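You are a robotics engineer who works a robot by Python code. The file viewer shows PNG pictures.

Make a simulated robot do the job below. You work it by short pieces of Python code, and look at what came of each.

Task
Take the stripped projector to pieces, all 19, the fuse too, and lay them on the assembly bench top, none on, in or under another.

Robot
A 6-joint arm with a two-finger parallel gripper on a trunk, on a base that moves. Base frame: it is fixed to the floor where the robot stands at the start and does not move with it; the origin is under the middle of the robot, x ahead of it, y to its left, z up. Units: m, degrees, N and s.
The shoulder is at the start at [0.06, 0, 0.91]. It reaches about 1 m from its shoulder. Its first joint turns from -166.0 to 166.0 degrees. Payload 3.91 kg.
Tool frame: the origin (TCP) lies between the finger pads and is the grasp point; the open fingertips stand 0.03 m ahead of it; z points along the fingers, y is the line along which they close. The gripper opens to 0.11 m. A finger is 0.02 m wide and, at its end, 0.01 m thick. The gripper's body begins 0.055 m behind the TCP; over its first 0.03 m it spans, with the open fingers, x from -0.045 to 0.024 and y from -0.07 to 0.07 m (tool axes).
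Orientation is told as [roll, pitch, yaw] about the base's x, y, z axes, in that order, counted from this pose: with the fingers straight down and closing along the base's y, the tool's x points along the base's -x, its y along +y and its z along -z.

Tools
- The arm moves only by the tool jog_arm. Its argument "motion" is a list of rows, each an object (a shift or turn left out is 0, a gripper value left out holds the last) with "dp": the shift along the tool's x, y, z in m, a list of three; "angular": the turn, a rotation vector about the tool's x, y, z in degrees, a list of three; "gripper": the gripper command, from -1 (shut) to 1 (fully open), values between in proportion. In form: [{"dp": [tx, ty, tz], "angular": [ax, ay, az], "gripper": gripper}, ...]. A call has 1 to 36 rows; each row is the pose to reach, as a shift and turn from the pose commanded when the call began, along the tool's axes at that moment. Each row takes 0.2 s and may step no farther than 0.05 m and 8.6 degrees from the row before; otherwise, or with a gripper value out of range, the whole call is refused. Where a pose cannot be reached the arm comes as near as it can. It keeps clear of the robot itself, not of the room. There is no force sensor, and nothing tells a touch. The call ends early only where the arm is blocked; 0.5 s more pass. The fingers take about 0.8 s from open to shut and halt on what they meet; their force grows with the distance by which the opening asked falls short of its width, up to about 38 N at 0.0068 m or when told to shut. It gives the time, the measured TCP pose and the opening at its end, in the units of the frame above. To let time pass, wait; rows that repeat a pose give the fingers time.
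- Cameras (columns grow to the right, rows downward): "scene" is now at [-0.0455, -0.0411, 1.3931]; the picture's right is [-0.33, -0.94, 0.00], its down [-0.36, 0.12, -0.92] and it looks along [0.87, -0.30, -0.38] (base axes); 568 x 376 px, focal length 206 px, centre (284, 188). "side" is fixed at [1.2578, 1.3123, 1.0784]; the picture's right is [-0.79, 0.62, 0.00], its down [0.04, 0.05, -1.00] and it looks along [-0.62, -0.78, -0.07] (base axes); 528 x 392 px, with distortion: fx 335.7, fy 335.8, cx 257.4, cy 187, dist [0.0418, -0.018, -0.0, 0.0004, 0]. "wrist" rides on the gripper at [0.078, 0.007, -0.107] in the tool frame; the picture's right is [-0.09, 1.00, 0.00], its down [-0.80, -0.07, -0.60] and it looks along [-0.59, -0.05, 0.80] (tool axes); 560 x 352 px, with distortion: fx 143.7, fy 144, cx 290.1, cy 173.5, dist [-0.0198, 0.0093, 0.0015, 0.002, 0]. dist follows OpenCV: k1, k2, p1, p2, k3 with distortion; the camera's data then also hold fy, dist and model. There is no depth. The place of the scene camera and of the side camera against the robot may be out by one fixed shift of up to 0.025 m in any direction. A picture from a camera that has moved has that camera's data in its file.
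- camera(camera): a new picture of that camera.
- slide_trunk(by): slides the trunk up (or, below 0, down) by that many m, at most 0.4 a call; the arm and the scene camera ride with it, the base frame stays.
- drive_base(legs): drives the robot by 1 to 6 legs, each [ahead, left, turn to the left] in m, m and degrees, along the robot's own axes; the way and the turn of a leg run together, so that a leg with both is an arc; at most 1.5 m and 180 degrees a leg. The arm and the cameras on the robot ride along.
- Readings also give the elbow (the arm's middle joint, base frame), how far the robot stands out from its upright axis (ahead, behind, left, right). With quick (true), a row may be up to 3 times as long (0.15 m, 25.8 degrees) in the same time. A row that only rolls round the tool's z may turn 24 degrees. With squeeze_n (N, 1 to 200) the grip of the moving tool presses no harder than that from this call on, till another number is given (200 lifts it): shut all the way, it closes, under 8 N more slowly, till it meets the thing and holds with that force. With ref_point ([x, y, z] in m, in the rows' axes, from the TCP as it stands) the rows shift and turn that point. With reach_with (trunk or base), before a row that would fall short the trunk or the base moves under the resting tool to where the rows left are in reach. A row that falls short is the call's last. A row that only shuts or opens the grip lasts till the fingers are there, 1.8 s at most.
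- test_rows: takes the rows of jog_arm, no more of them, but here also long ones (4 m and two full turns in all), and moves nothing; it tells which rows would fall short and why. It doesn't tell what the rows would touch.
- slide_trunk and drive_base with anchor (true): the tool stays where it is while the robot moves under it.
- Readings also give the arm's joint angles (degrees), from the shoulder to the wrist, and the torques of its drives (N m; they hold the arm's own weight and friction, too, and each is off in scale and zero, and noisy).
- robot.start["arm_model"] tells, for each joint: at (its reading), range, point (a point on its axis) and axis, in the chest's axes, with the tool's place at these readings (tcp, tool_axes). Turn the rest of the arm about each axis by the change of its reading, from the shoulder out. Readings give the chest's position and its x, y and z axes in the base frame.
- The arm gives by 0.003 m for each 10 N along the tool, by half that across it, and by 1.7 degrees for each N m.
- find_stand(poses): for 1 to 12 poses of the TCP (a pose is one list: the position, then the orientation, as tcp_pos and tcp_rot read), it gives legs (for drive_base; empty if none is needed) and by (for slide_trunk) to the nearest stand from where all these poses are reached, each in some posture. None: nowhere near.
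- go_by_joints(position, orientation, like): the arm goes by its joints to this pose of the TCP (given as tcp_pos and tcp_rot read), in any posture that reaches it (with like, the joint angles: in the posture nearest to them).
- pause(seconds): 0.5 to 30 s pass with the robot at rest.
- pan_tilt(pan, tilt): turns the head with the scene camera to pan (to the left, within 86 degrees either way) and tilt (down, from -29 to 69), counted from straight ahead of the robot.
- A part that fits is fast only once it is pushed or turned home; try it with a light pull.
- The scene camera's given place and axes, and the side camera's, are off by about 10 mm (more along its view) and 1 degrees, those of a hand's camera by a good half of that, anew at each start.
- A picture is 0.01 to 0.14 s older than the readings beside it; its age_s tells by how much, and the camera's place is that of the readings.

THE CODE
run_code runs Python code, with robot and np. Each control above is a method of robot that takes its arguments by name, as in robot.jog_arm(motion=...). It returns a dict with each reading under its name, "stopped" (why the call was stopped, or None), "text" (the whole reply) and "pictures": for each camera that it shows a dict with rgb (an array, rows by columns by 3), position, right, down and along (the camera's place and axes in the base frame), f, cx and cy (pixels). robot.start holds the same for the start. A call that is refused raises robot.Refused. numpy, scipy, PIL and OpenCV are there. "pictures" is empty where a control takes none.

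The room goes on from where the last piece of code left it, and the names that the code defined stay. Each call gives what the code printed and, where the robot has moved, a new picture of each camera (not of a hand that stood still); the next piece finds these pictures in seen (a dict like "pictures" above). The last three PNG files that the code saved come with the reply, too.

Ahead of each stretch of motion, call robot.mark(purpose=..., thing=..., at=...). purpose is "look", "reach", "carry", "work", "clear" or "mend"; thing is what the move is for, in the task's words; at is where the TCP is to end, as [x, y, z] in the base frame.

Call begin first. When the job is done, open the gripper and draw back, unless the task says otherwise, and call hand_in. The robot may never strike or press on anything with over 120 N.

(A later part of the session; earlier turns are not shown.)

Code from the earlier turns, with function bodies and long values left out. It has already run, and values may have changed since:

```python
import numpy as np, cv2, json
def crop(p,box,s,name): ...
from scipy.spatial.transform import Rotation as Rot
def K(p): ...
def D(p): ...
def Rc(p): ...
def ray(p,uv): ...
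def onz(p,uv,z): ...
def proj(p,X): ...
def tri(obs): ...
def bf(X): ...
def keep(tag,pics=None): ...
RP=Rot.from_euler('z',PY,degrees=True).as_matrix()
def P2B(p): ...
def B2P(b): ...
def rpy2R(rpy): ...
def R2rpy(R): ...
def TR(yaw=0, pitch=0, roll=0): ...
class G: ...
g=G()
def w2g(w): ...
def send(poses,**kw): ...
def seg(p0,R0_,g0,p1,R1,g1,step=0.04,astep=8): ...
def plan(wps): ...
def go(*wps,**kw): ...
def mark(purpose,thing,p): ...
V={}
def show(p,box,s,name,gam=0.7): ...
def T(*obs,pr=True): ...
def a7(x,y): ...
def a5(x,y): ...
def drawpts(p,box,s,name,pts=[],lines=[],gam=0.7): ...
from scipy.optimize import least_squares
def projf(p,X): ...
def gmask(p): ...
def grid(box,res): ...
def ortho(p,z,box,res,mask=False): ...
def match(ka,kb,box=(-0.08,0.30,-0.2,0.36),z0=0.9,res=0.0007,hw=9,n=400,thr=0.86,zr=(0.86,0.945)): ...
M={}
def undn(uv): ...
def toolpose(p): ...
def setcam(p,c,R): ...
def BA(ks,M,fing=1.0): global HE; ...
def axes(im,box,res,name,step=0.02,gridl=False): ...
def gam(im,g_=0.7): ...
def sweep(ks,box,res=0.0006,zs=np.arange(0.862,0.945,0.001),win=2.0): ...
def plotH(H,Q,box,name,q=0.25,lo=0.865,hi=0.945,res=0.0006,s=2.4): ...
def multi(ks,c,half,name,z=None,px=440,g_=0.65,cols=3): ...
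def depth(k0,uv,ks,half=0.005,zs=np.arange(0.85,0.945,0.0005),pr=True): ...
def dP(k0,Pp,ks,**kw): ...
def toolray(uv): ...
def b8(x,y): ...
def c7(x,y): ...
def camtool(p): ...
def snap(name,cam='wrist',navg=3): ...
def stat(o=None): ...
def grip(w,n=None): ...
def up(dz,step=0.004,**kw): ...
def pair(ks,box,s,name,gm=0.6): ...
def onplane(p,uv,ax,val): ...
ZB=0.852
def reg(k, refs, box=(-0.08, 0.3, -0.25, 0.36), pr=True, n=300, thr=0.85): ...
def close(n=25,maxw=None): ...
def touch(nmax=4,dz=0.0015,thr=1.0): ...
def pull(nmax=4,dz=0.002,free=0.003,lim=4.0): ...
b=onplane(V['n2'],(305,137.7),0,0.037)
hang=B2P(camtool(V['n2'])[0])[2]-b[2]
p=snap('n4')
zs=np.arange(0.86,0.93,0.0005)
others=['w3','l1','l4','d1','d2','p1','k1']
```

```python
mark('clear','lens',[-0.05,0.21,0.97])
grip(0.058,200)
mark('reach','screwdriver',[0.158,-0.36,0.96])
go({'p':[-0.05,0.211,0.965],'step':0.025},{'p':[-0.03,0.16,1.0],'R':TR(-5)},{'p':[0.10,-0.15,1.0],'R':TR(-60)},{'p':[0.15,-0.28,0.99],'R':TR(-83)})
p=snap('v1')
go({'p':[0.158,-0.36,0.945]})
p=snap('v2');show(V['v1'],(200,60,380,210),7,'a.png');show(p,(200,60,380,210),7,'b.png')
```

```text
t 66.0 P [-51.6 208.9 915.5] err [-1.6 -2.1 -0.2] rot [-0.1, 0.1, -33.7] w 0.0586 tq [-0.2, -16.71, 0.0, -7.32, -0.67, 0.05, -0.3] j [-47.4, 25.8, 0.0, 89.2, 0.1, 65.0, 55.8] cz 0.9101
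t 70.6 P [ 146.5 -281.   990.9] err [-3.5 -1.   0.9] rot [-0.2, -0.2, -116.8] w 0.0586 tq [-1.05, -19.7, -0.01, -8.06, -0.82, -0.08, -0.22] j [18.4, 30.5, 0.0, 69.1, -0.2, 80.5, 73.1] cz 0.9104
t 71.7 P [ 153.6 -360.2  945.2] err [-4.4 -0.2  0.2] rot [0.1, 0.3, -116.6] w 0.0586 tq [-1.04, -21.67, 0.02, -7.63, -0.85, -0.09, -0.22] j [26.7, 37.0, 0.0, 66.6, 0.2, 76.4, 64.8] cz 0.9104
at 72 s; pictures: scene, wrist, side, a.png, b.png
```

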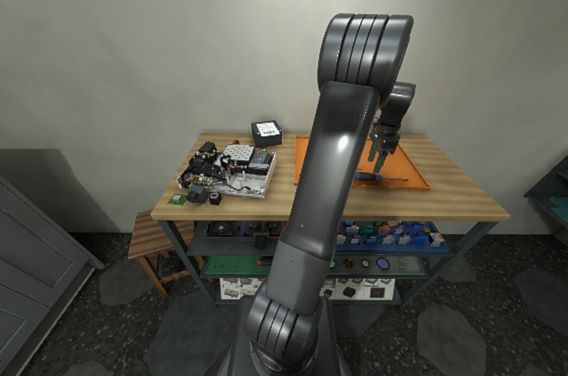

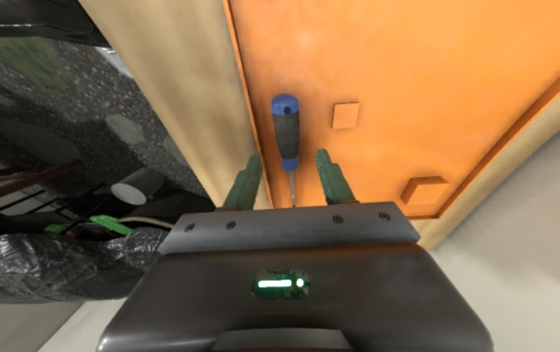

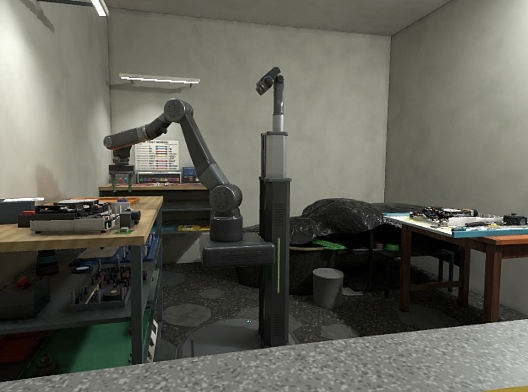

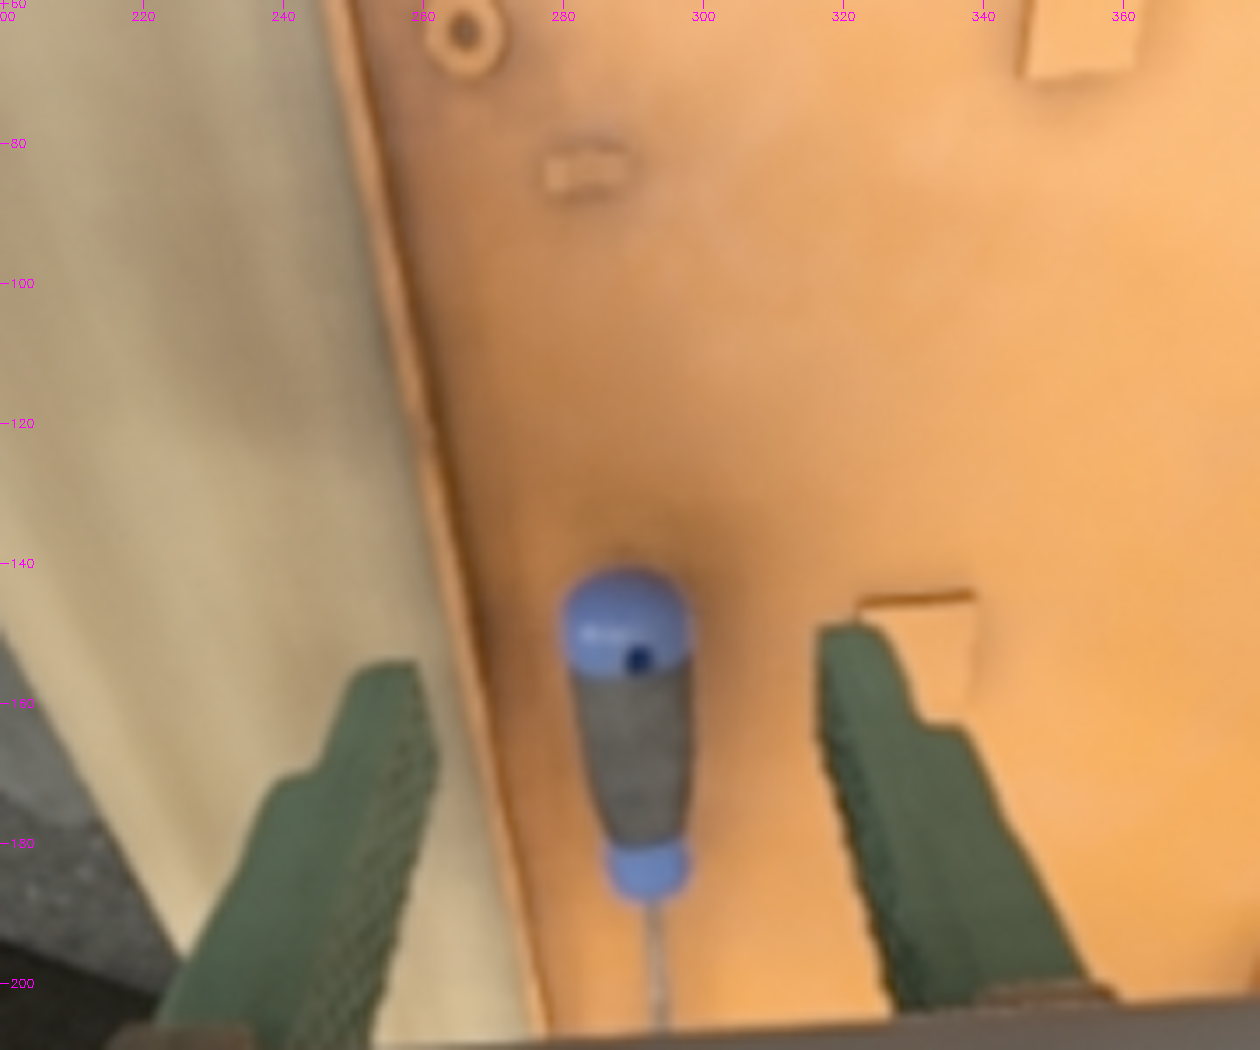

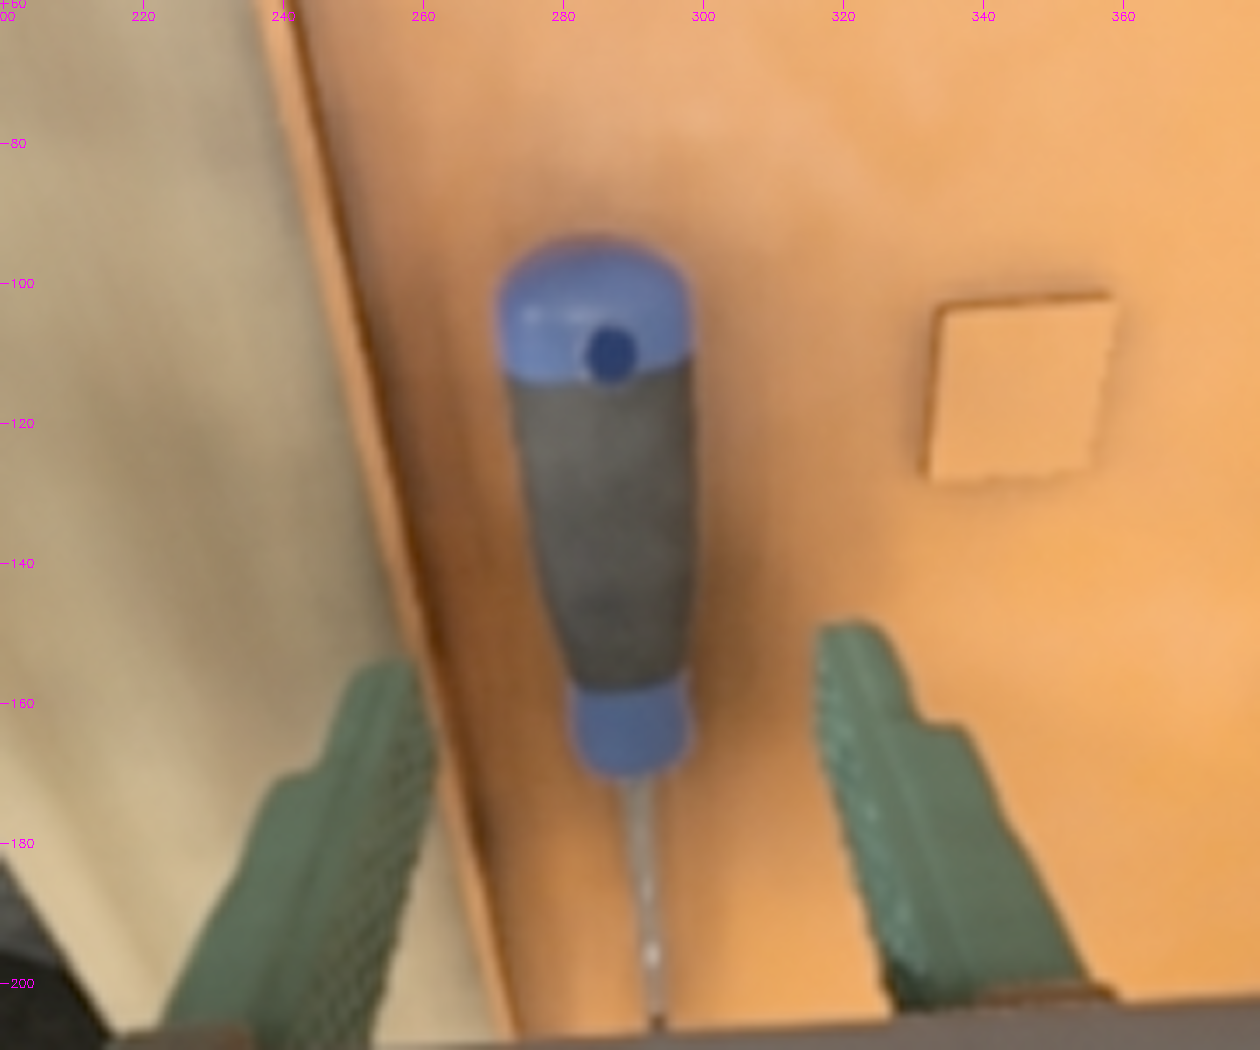

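```python
for kb in ['w5','w4','m4','k1','n1','l4','w2','p1']:
    M['v1',kb]=match('v1',kb,box=(0.06,0.30,-0.36,-0.07),z0=0.858,zr=(0.85,0.872),hw=12,n=60,thr=0.8);print(kb,len(M['v1',kb]),end='; ')
M['v1','v2']=match('v1','v2',box=(0.06,0.50,-0.55,-0.2),z0=0.858,zr=(0.85,0.885),hw=12,n=60,thr=0.8);print(len(M['v1','v2']))
ks=['w1','w2','w3','w4','w5','l1','l4','d1','p1','m1','m4','k1','n1','v1','v2']
Ms={k:v[:60] for k,v in M.items()}
BA(ks,Ms)
multi(['v1','v2','m4','k1','n1','w5'],[0.16,-0.41,0.87],(0.04,0.125),'a.png',px=750,cols=2,g_=0.8)
multi(['v1','m4','w5','l4'],[0.135,-0.17,0.863],(0.04,0.07),'b.png',px=700,cols=2,g_=1.3)
```

```text
w5 0; w4 0; m4 0; k1 0; n1 0; l4 0; w2 0; p1 0; 12
he [ 1.8755  1.6789  2.2529 -0.3303  0.1498  0.3917] sd [0.5374 0.4476 0.7431 0.1351 0.1282 0.1002] med 0.10330682448320777 3486
[[-0.1   0.67  0.13 -0.1   0.07 -0.09]
 [-0.08 -0.12 -0.48  0.01 -0.01  0.05]
 [ 0.37  0.26 -0.29 -0.02 -0.04  0.05]
 [ 0.09 -0.92 -0.06 -0.08  0.01 -0.04]
 [-0.7  -0.06 -0.55 -0.03  0.06 -0.02]
 [ 0.29  0.15  0.14  0.12 -0.02 -0.02]
 [-0.28  0.11  0.35 -0.02 -0.01  0.03]
 [-0.48 -0.16  0.31  0.14 -0.06 -0.01]
 [-0.38  0.34 -0.09  0.03  0.06  0.02]
 [ 0.31 -0.    0.32  0.05 -0.01  0.02]
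 [ 0.6  -0.3   0.44 -0.08 -0.05 -0.  ]
 [ 0.03  0.31 -0.12 -0.    0.01 -0.01]
 [ 0.32 -0.26 -0.13 -0.03 -0.02  0.02]
 [-0.02 -0.05  0.1   0.    0.01  0.02]
 [ 0.02  0.05 -0.1  -0.   -0.   -0.01]]
[[-0.1, -0.3, -0.1], [0.1, -0.5, 0.0], [0.0, -0.2, -0.1], [0.2, -0.8, -0.1], [-0.1, 0.8, 0.1], [-0.1, 0.8, 0.1]]
at 72 s; pictures: a.png, b.png
```

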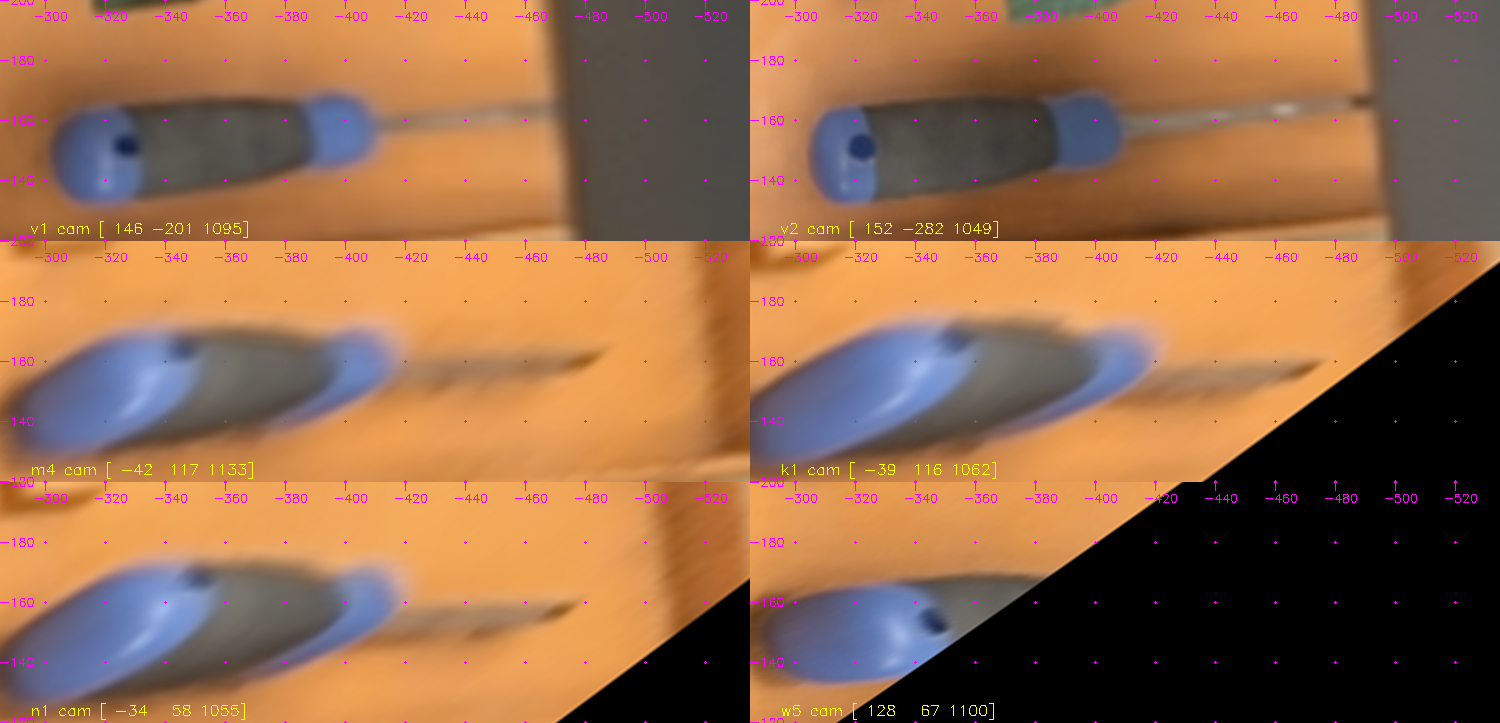

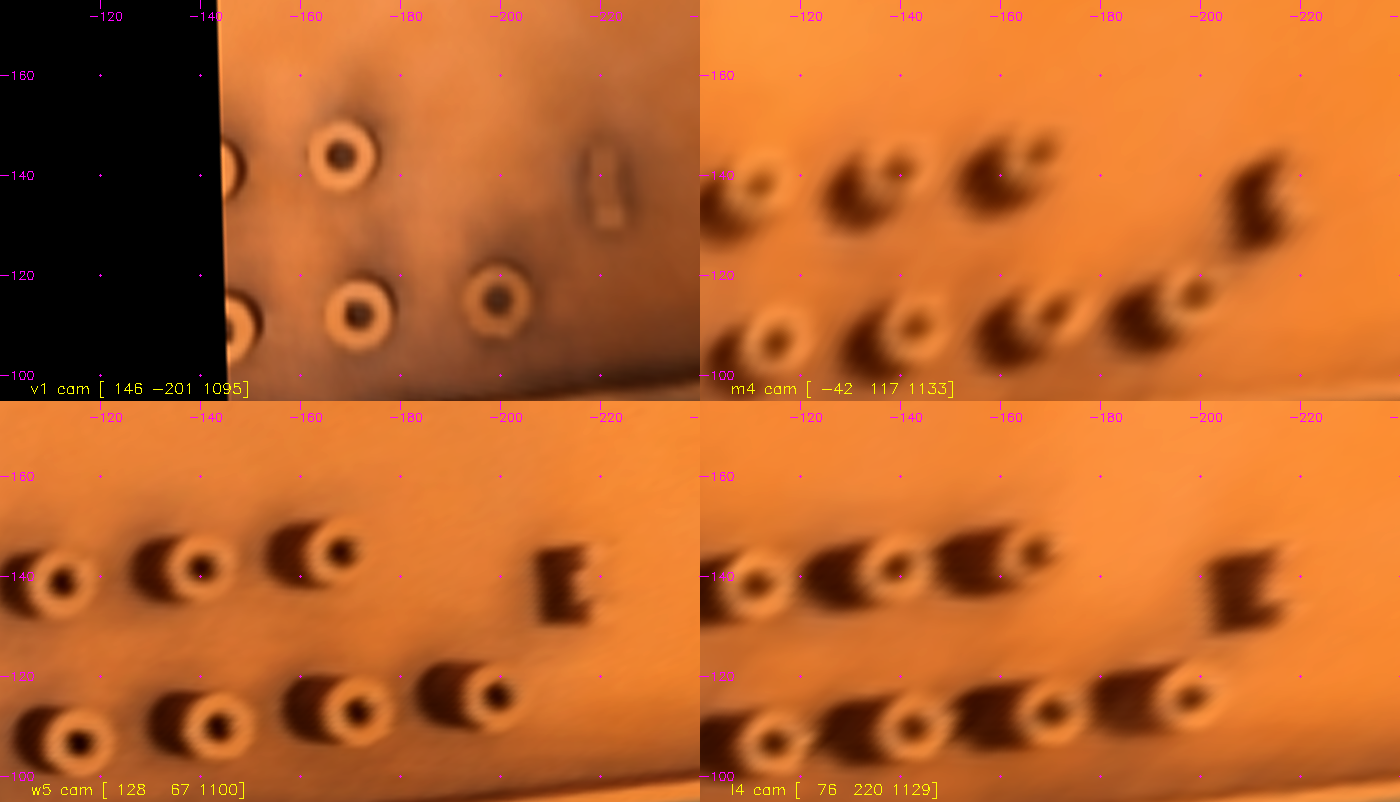

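```python
def OP(k,x,y,z): return (k,projf(V[k],P2B(np.array([x,y,z])/1000.)))
tipP=T(OP('m4',164,-488,870),OP('k1',160.5,-476.5,870),OP('n1',160.5,-478.5,870),OP('v2',166.8,-497,870))
T(OP('m4',164,-345.5,870),OP('k1',166.5,-353.5,870),OP('n1',168,-351.5,870),OP('v2',151,-322,870),OP('v1',151.3,-327,870),OP('w5',153.5,-346,870))
am=robot.start['arm_model'];JI=[0,1,3,4,5,6]
def FK(q,r=None,full=False):
    r=r or g.r
    R=np.eye(3);t=np.zeros(3);pts=[];axs=[]
    for i in range(7):
        if i==2: continue
        a=np.array(am['axis'][i]);a/=np.linalg.norm(a);c=np.array(am['point'][i]);pts.append(R@c+t);axs.append(R@a)
        Ri=Rot.from_rotvec(a*np.radians(q[i]-am['at'][i])).as_matrix();t=t+R@(c-Ri@c);R=R@Ri
    C=np.array(r['chest axes']).T;c0=np.array(r['chest position'])
    pos=c0+C@(R@np.array(am['tcp'])+t);Rt=C@R@np.array(am['tool_axes']).T
    return (pos,Rt,np.array([c0+C@x for x in pts]),np.array([C@x for x in axs])) if full else (pos,Rt)
print(FK(g.r['joint angles'])[0],g.r['tcp_pos'],R2rpy(FK(g.r['joint angles'])[1]))
def IK(pos,R,q0):
    q0=np.array(q0,float)
    def f(x):
        q=q0.copy();q[JI]=x;a,b=FK(q);return np.r_[(a-pos)*1000,Rot.from_matrix(b@R.T).as_rotvec(degrees=True)*3]
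    s=least_squares(f,q0[JI]);q=q0.copy();q[JI]=s.x;return q,np.abs(s.fun).max()
def track(poses,q0=None,every=3):
    q=np.array(g.r['joint angles'] if q0 is None else q0,float)
    for i,(p_,R_,_) in enumerate(poses):
        q,e=IK(p_,R_,q)
        if i%every==0 or i==len(poses)-1: print(i,q.round(0),round(e,2),'wrist',(B2P(FK(q,full=True)[2][4])*1000).round(0),'elbow',(B2P(FK(q,full=True)[2][2])*1000).round(0))
    return q
print(B2P(FK(g.r['joint angles'],full=True)[2][1]))
# pitch -90 turns the fingers from down to ahead, camera... check
for pt in(-90,90): print(pt,(TR(9,pt).T@RP).round(2).tolist())
```

```text
[ 0.1692 -0.5049  0.8619] [(np.float64(0.2), np.float64(-0.4)), (np.float64(-1.6), np.float64(0.2)), (np.float64(-1.4), np.float64(0.2)), (np.float64(0.9), np.float64(-0.6))]
[ 0.1514 -0.3185  0.885 ] [(np.float64(-0.1), np.float64(-0.3)), (np.float64(-0.3), np.float64(0.4)), (np.float64(-0.2), np.float64(-0.1)), (np.float64(0.3), np.float64(-0.1)), (np.float64(0.3), np.float64(-0.0)), (np.float64(0.0), np.float64(-0.4))]
[ 0.7698 -0.3782  0.9451] [0.7736, -0.377, 0.9452] [   0.0903    0.2895 -116.6946]
[-0.3577 -0.1276  0.9105]
-90 [[-0.0, -0.0, -1.0], [-0.16, 0.99, -0.0], [0.99, 0.16, -0.0]]
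90 [[-0.0, -0.0, 1.0], [-0.16, 0.99, 0.0], [-0.99, -0.16, -0.0]]
at 72 s; pictures: none, as the robot has not moved
```

```python
def pivot(c,yaw,p0,p1,zt=0.02,astep=7.5,w=None):
    n_=int(np.ceil(abs(p1-p0)/astep));out=[]
    for a in np.linspace(p0,p1,n_+1)[1:]:
        R=TR(yaw,a);out.append((P2B(c)-R[:,2]*zt,R,g.grip if w is None else w2g(w)))
    return out
c=np.array([0.062,-0.640,0.8675])
ps=plan([{'p':[0.062,-0.64,0.8875],'R':TR(9)}])+pivot(c,9,0,-90)
track(ps,every=2)
box=(-0.1,0.3,-0.85,-0.3)
axes(ortho(V['v1'],ZB,box,0.0005),box,0.0005,'a.png',step=0.05)
```

```text
0 [29. 38.  0. 66. -0. 76. 55.] 0.0 wrist [ 150. -383. 1145.] elbow [-145. -206. 1279.]
2 [34. 40.  0. 64. -0. 76. 35.] 0.0 wrist [ 134. -430. 1136.] elbow [-143. -229. 1273.]
4 [38. 42.  0. 62. -0. 76. 15.] 0.0 wrist [ 118. -477. 1126.] elbow [-141. -253. 1264.]
6 [43. 44.  0. 60. -0. 76. -5.] 0.0 wrist [ 102. -523. 1116.] elbow [-139. -279. 1252.]
8 [ 47.  48.   0.  56.  -0.  77. -25.] 0.0 wrist [  86. -570. 1107.] elbow [-137. -306. 1237.]
10 [ 52.  51.   0.  50.  -0.  78. -44.] 0.0 wrist [  70. -617. 1097.] elbow [-136. -335. 1219.]
12 [ 56.  51.   0.  50.   6.  74. -58.] 0.0 wrist [  33. -645. 1091.] elbow [-152. -351. 1219.]
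14 [ 60.  48.   0.  55.  21.  66. -68.] 0.0 wrist [ -23. -653. 1075.] elbow [-180. -355. 1233.]
16 [ 66.  48.   0.  59.  39.  62. -81.] 0.0 wrist [ -73. -661. 1046.] elbow [-204. -367. 1237.]
18 [ 71.  49.   0.  62.  57.  63. -96.] 0.0 wrist [-114. -668. 1004.] elbow [-222. -386. 1230.]
20 [  75.   52.    0.   63.   75.   68. -110.] 0.0 wrist [-143. -672.  954.] elbow [-236. -413. 1212.]
22 [  78.   57.    0.   64.   89.   77. -121.] 0.0 wrist [-158. -675.  897.] elbow [-242. -443. 1183.]
23 [  79.   60.    0.   64.   96.   82. -125.] 0.0 wrist [-160. -675.  867.] elbow [-243. -458. 1166.]
at 72 s; pictures: a.png
```

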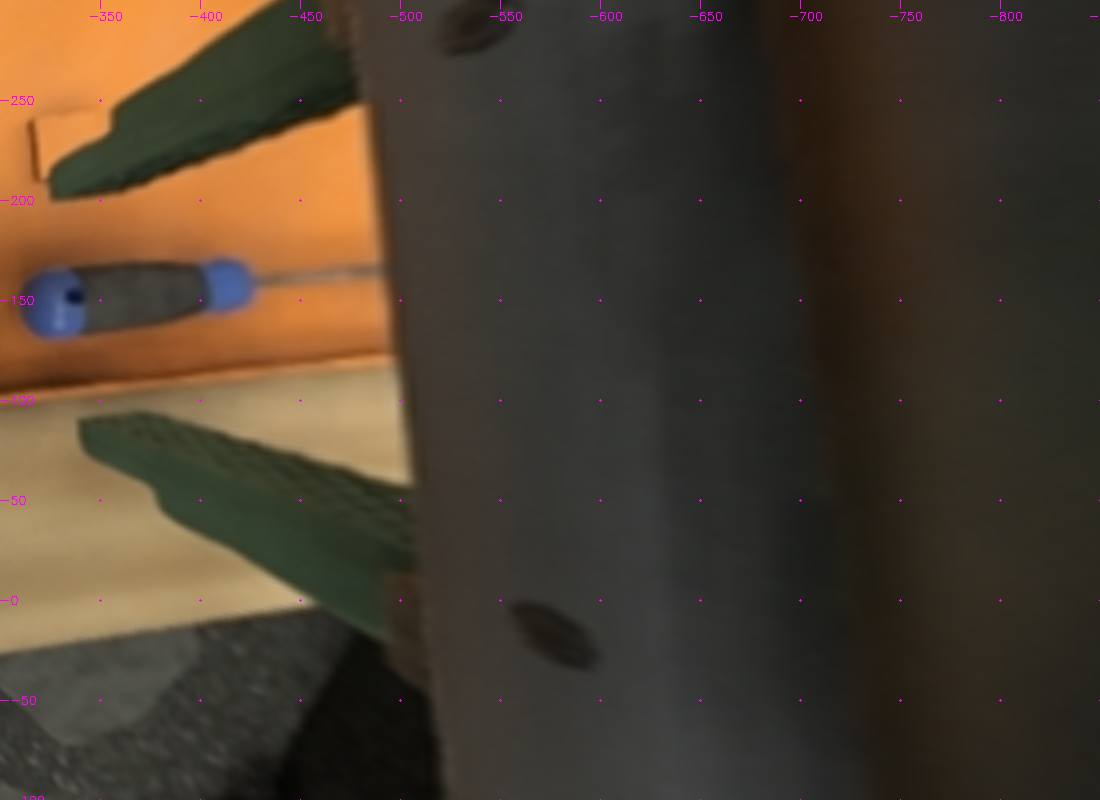

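```python
t=B2P(camtool(V['v2'])[0]);err=t-B2P(g.pos);print(t,err)
tg=np.array([0.1519,-0.350,0.8900])
go({'p':tg-err+[0,0,0.025],'R':TR(-84),'w':0.046,'step':0.02},{'p':tg-err,'step':0.012})
close(30,0.036)
p=snap('v3')
mark('carry','screwdriver',[0.062,-0.64,0.888])
go({'p':tg-err+[0,0,0.015],'step':0.008},{'p':tg-err+[0,-0.01,0.05],'step':0.025},{'p':[0.10,-0.54,0.95],'R':TR(-25)},{'p':[0.066,-0.64,0.925],'R':TR(9)})
p=snap('v4');pair(['v3','v4'],(235,95,345,210),7,'a.png')
box=(-0.06,0.14,-0.8,-0.5)
axes(ortho(V['v4'],ZB,box,0.0003),box,0.0003,'b.png',step=0.02)
```

```text
[ 0.1536 -0.3615  0.9442] [-0.0044 -0.0015 -0.0008]
t 73.1 P [ 154.3 -349.4  890.8] err [-2.  -0.8 -0. ] rot [-0.1, 0.3, -117.6] w 0.0465 tq [-0.43, -22.49, 0.02, -7.35, -0.73, -0.01, -0.28] j [25.5, 39.6, 0.0, 71.4, 0.2, 69.0, 66.9] cz 0.9104
t 74.0 P [ 154.2 -349.7  890.7] err [-2.1 -1.2 -0.1] rot [0.0, 0.2, -117.6] w 0.0328 tq [-1.13, -21.61, -0.01, -7.63, -0.72, 0.01, -0.23] j [25.5, 39.6, 0.0, 71.6, 0.1, 68.7, 67.0] cz 0.9104
t 77.9 P [  60.8 -642.7  924. ] err [-5.2 -2.7 -1. ] rot [-0.2, 0.1, -24.8] w 0.0328 tq [-1.1, -27.97, -0.09, -8.32, -0.94, -0.09, -0.22] j [53.8, 51.6, 0.0, 44.3, -0.2, 83.9, -54.1] cz 0.9097
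at 78 s; pictures: scene, wrist, side, a.png, b.png
```

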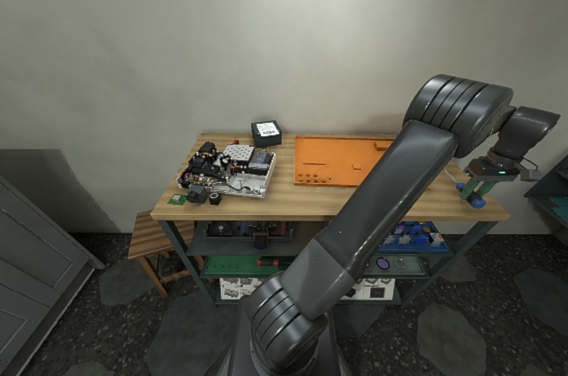

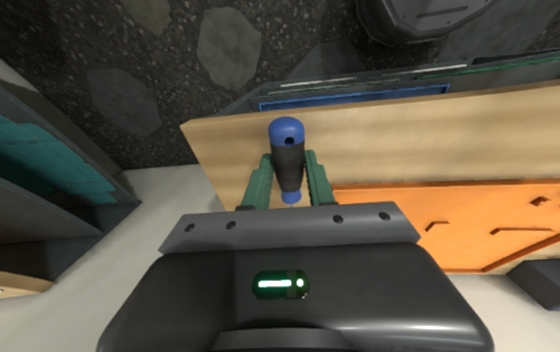

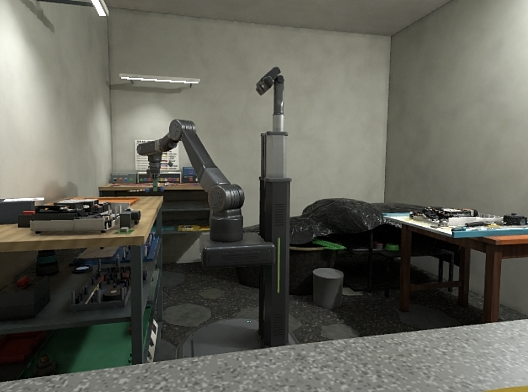

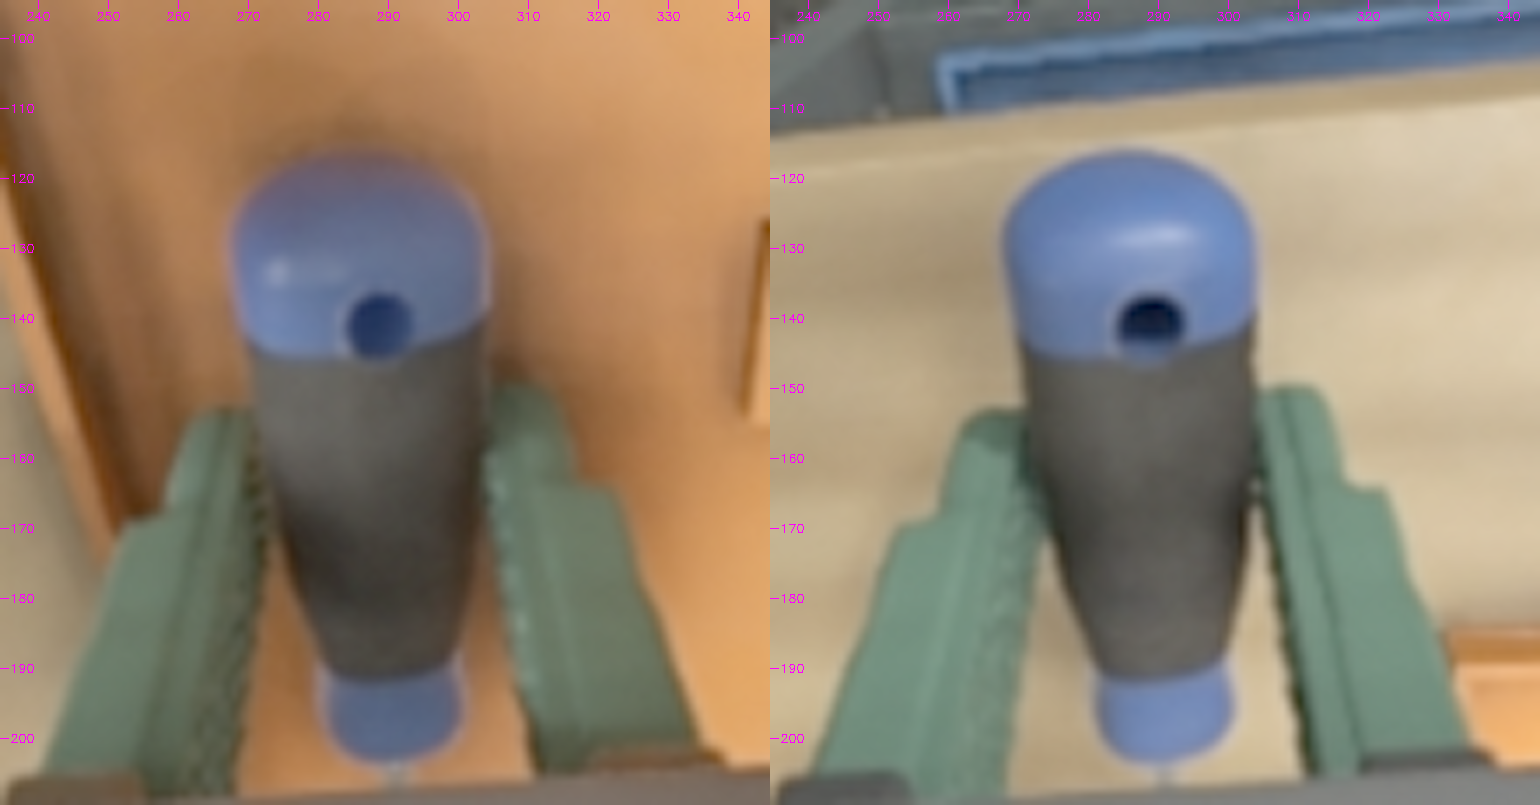

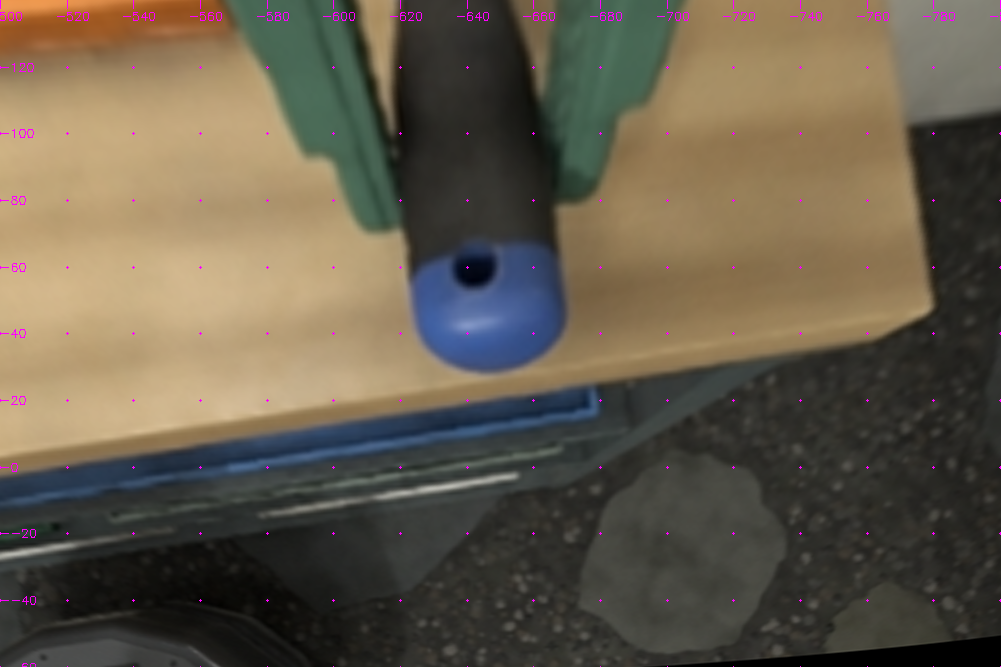

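```python
go({'p':[0.070,-0.64,0.90],'step':0.015},{'p':[0.070,-0.64,0.8905],'step':0.006})
print(touch())
snap('v5')
grip(0.0375,200)
p=snap('v6');pair(['v5','v6'],(235,95,345,210),7,'a.png')
print(B2P(camtool(V['v5'])[0]),B2P(camtool(V['v6'])[0]))
```

```text
t 79.1 P [  66.9 -642.8  888.4] err [-3.1 -2.8 -2.1] rot [-0.2, 0.1, -24.9] w 0.0328 tq [-0.66, -28.43, -0.17, -8.45, -0.9, -0.03, -0.28] j [53.4, 53.6, 0.0, 46.3, -0.3, 79.8, -53.6] cz 0.9097
t 79.7 P [  67.1 -641.7  887.3] err [-2.9 -1.7 -1.7] rot [-0.3, 0.1, -24.9] w 0.0328 tq [-0.39, -28.1, 0.0, -7.91, -0.85, -0.15, -0.26] j [53.3, 53.7, 0.0, 46.3, -0.3, 79.8, -53.5] cz 0.9097
t 80.1 P [  68.6 -643.2  887.6] err [-1.4 -3.2  0.1] rot [-0.3, 0.1, -24.9] w 0.0328 tq [-0.25, -28.33, -0.2, -8.15, -0.85, -0.1, -0.28] j [53.3, 53.6, 0.0, 46.5, -0.3, 79.6, -53.6] cz 0.9097
t 80.3 P [  68.5 -643.1  887.5] err [-1.5 -3.1  1.5] rot [-0.3, 0.0, -24.9] w 0.0328 tq [-0.27, -26.62, -0.15, -7.32, -0.68, -0.04, -0.28] j [53.4, 53.6, 0.0, 46.5, -0.2, 79.5, -53.6] cz 0.9097
True
t 81.1 P [  65.8 -640.4  884.6] err [-4.2 -0.4 -1.4] rot [0.2, 0.0, -24.9] w 0.0379 tq [-0.79, -27.09, -0.26, -8.48, -0.77, 0.08, -0.3] j [53.4, 53.8, 0.0, 46.4, 0.1, 79.8, -53.7] cz 0.9096
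[ 0.068  -0.6422  0.8868] [ 0.0669 -0.6413  0.8847]
at 81 s; pictures: scene, wrist, side, a.png
```

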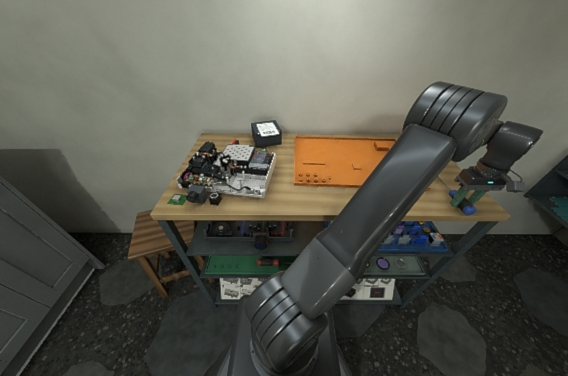

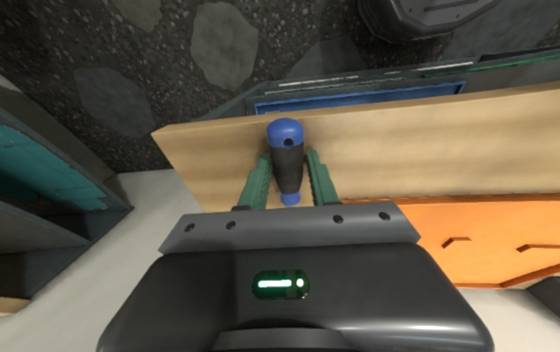

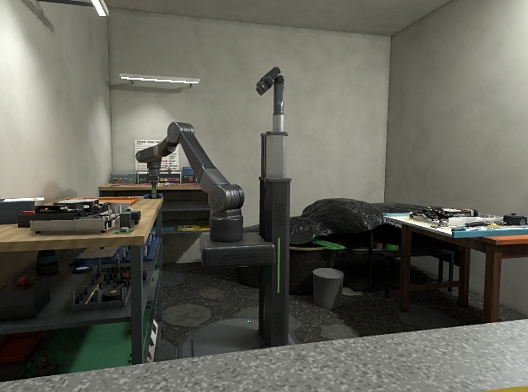

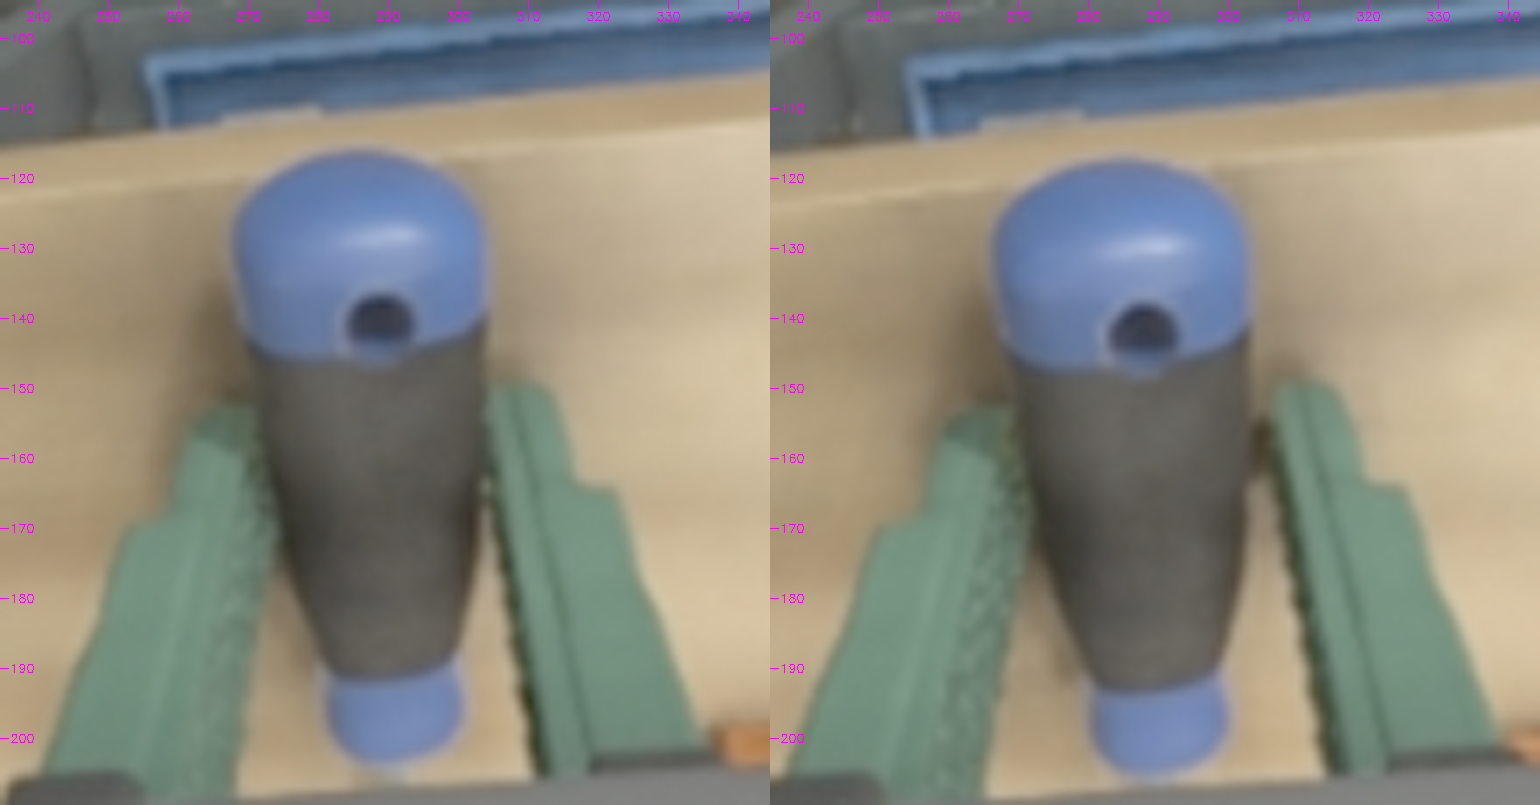

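```python
c=np.array([0.070,-0.6405,0.8715])
mark('reach','screwdriver',[0.05,-0.645,0.868])
stat(send(pivot(c,9,0,-30,w=0.043)));snap('v7')
stat(send(pivot(c,9,-30,-56)));snap('v8')
pair(['v7','v8'],(245,95,335,210),8,'a.png')
```

```text
t 82.4 P [  57.3 -643.7  887.7] err [-2.9 -1.6 -1.1] rot [0.1, -30.2, -24.9] w 0.0428 tq [-0.92, -26.16, -0.11, -7.96, -0.15, -0.24, -0.22] j [62.9, 47.9, 0.0, 56.4, 29.9, 64.3, -73.7] cz 0.9097
t 83.7 P [  51.6 -644.   882.1] err [-2.1 -0.9 -0.6] rot [0.0, -56.2, -24.9] w 0.0428 tq [-0.34, -24.96, -0.32, -7.7, 0.45, 0.18, -0.24] j [71.7, 49.5, 0.0, 61.6, 61.6, 63.9, -99.0] cz 0.9097
at 84 s; pictures: scene, wrist, side, a.png
```

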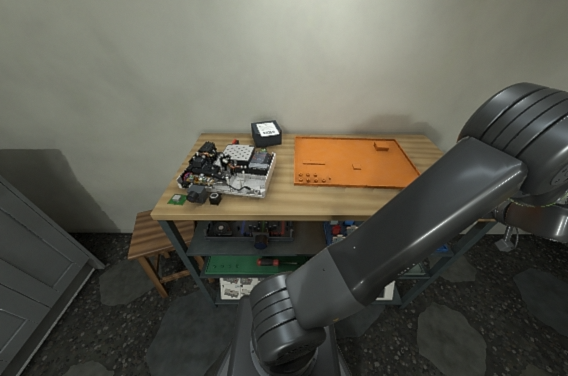

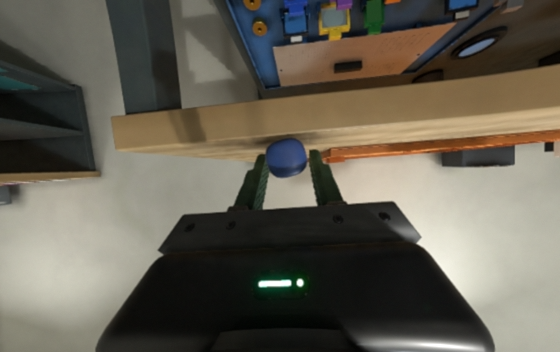

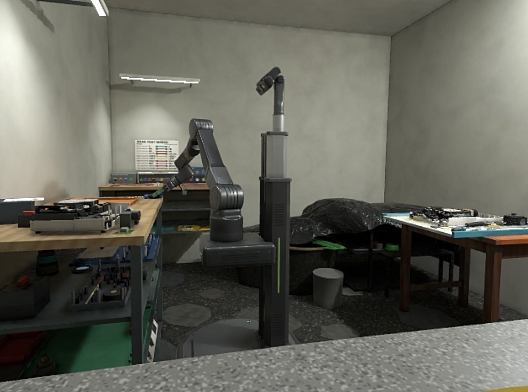

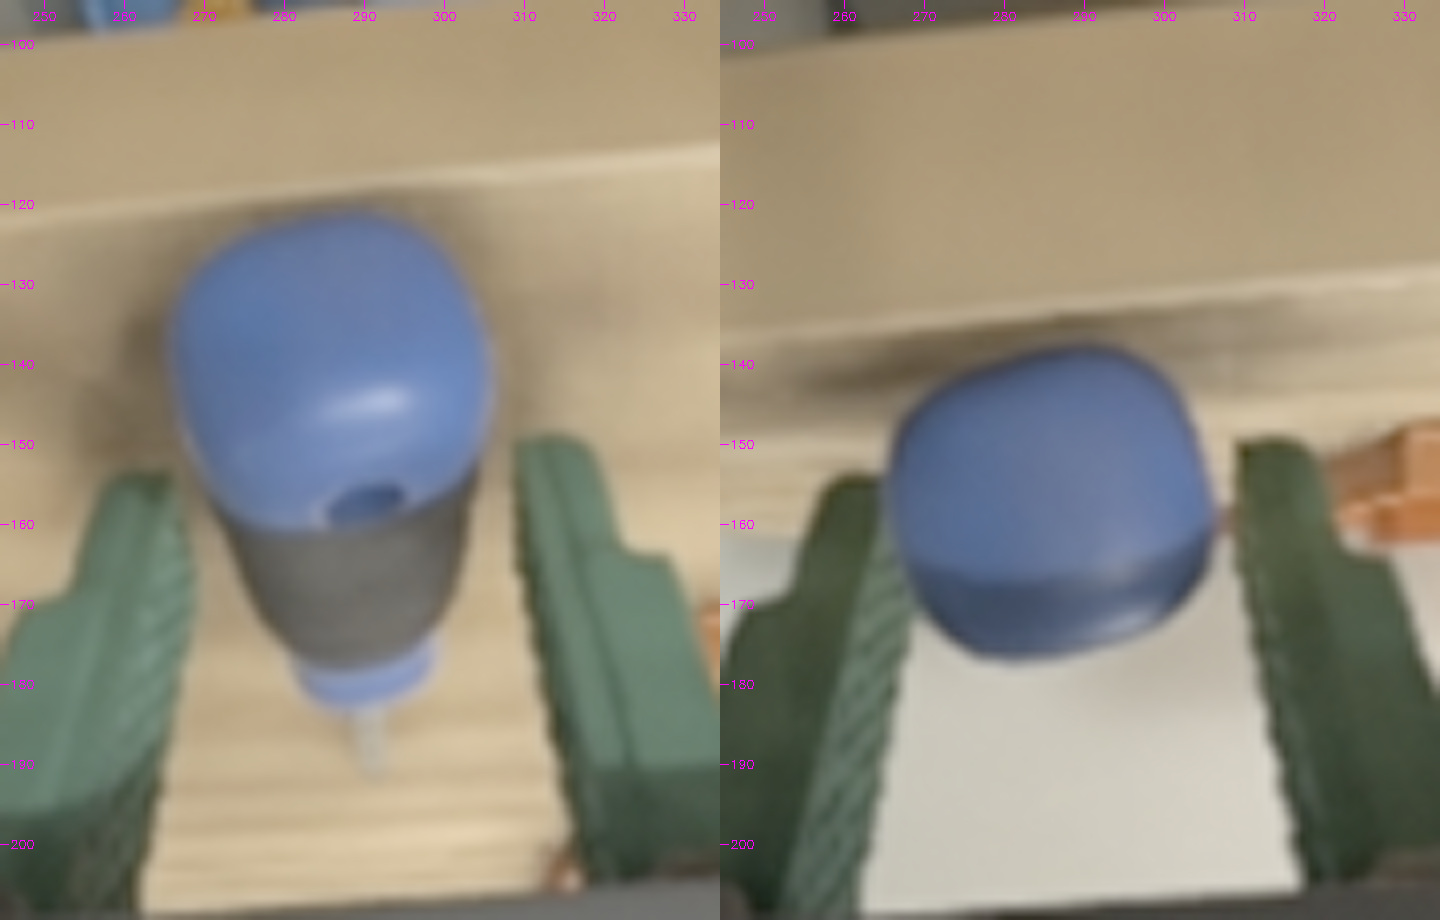

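```python
print('hole');h=T(('v6',(287.7,142.8)),('v7',(290,157.3)))
for x in(0.033,0.038,0.045): print('butt',onplane(V['v8'],(285.8,157.3),0,x))
for x in(0.214,0.222,0.23): print('tip',onplane(V['v7'],(291.3,191.8),0,x))
# collar's front rim and the shaft's root
for k,uv in [('v6',(290,205.2)),('v7',(290.3,183))]: print(k,[onplane(V[k],uv,0,x) for x in(0.115,0.122)])
T(('v6',(290,205.2)),('v7',(290.3,183)));T(('v6',(289.5,193.3)),('v7',(290,177.8)))
print('edge');T(('v7',(288,118)),('v8',(288,132)),('v6',(288,119.6)))
print('first lie: collar',T(('v1',(292.3,188.5)),('v2',(289.7,170.8))),'gray end',T(('v1',(292,180.5)),('v2',(289.3,158.3))))
```

```text
hole
[ 0.0365 -0.6431  0.8814] [(np.float64(-0.1), np.float64(0.0)), (np.float64(0.1), np.float64(-0.0))]
butt [ 0.033  -0.6468  0.8675]
butt [ 0.038  -0.6464  0.8672]
butt [ 0.045  -0.6458  0.8667]
tip [ 0.214  -0.6258  0.8594]
tip [ 0.222  -0.625   0.8572]
tip [ 0.23   -0.6242  0.8549]
v6 [array([ 0.115 , -0.6365,  0.8785]), array([ 0.122 , -0.636 ,  0.8725])]
v7 [array([ 0.115 , -0.6365,  0.8756]), array([ 0.122 , -0.6358,  0.8731])]
[ 0.1207 -0.636   0.8736] [(np.float64(0.1), np.float64(-0.0)), (np.float64(-0.1), np.float64(0.0))]
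[ 0.1006 -0.6379  0.8739] [(np.float64(-0.0), np.float64(0.0)), (np.float64(0.0), np.float64(-0.0))]
edge
[ 0.0273 -0.6438  0.8492] [(np.float64(0.1), np.float64(0.2)), (np.float64(0.4), np.float64(-0.2)), (np.float64(-0.5), np.float64(-0.1))]
[ 0.1569 -0.4048  0.8763] [(np.float64(-0.1), np.float64(0.0)), (np.float64(0.1), np.float64(-0.0))]
[ 0.1556 -0.3841  0.8753] [(np.float64(-0.0), np.float64(0.0)), (np.float64(0.0), np.float64(-0.0))]
first lie: collar [ 0.1569 -0.4048  0.8763] gray end [ 0.1556 -0.3841  0.8753]
at 84 s; pictures: none, as the robot has not moved
```

```python
Rd=TR(6.8,-87.0);tg=np.array([0.0652,-0.6431,0.8658])
ps=pivot(c,8.2,-56,-80)
o=send(ps+seg(*ps[-1],P2B(tg+[0.002,0.001,0.0006]),Rd,g.grip,step=0.008,astep=4));stat()
p=snap('v9');t,R=camtool(p);print(B2P(t)-tg,Rot.from_matrix(RP.T@R@(RP.T@TR(6.6,-87.1)).T).as_rotvec(degrees=True))
show(p,(220,110,360,230),8,'a.png',0.6)
```

```text
t 86.3 P [  63.9 -642.7  865.7] err [-3.3 -0.6 -0.7] rot [1.3, -87.2, -28.1] w 0.0428 tq [-0.65, -27.16, -0.26, -6.0, 1.24, 0.47, -0.26] j [77.1, 59.4, 0.0, 64.1, 95.8, 76.3, -123.9] cz 0.9101
[-0.001   0.0004 -0.0004] [0.0953 0.0176 0.1584]
at 86 s; pictures: scene, wrist, side, a.png
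```

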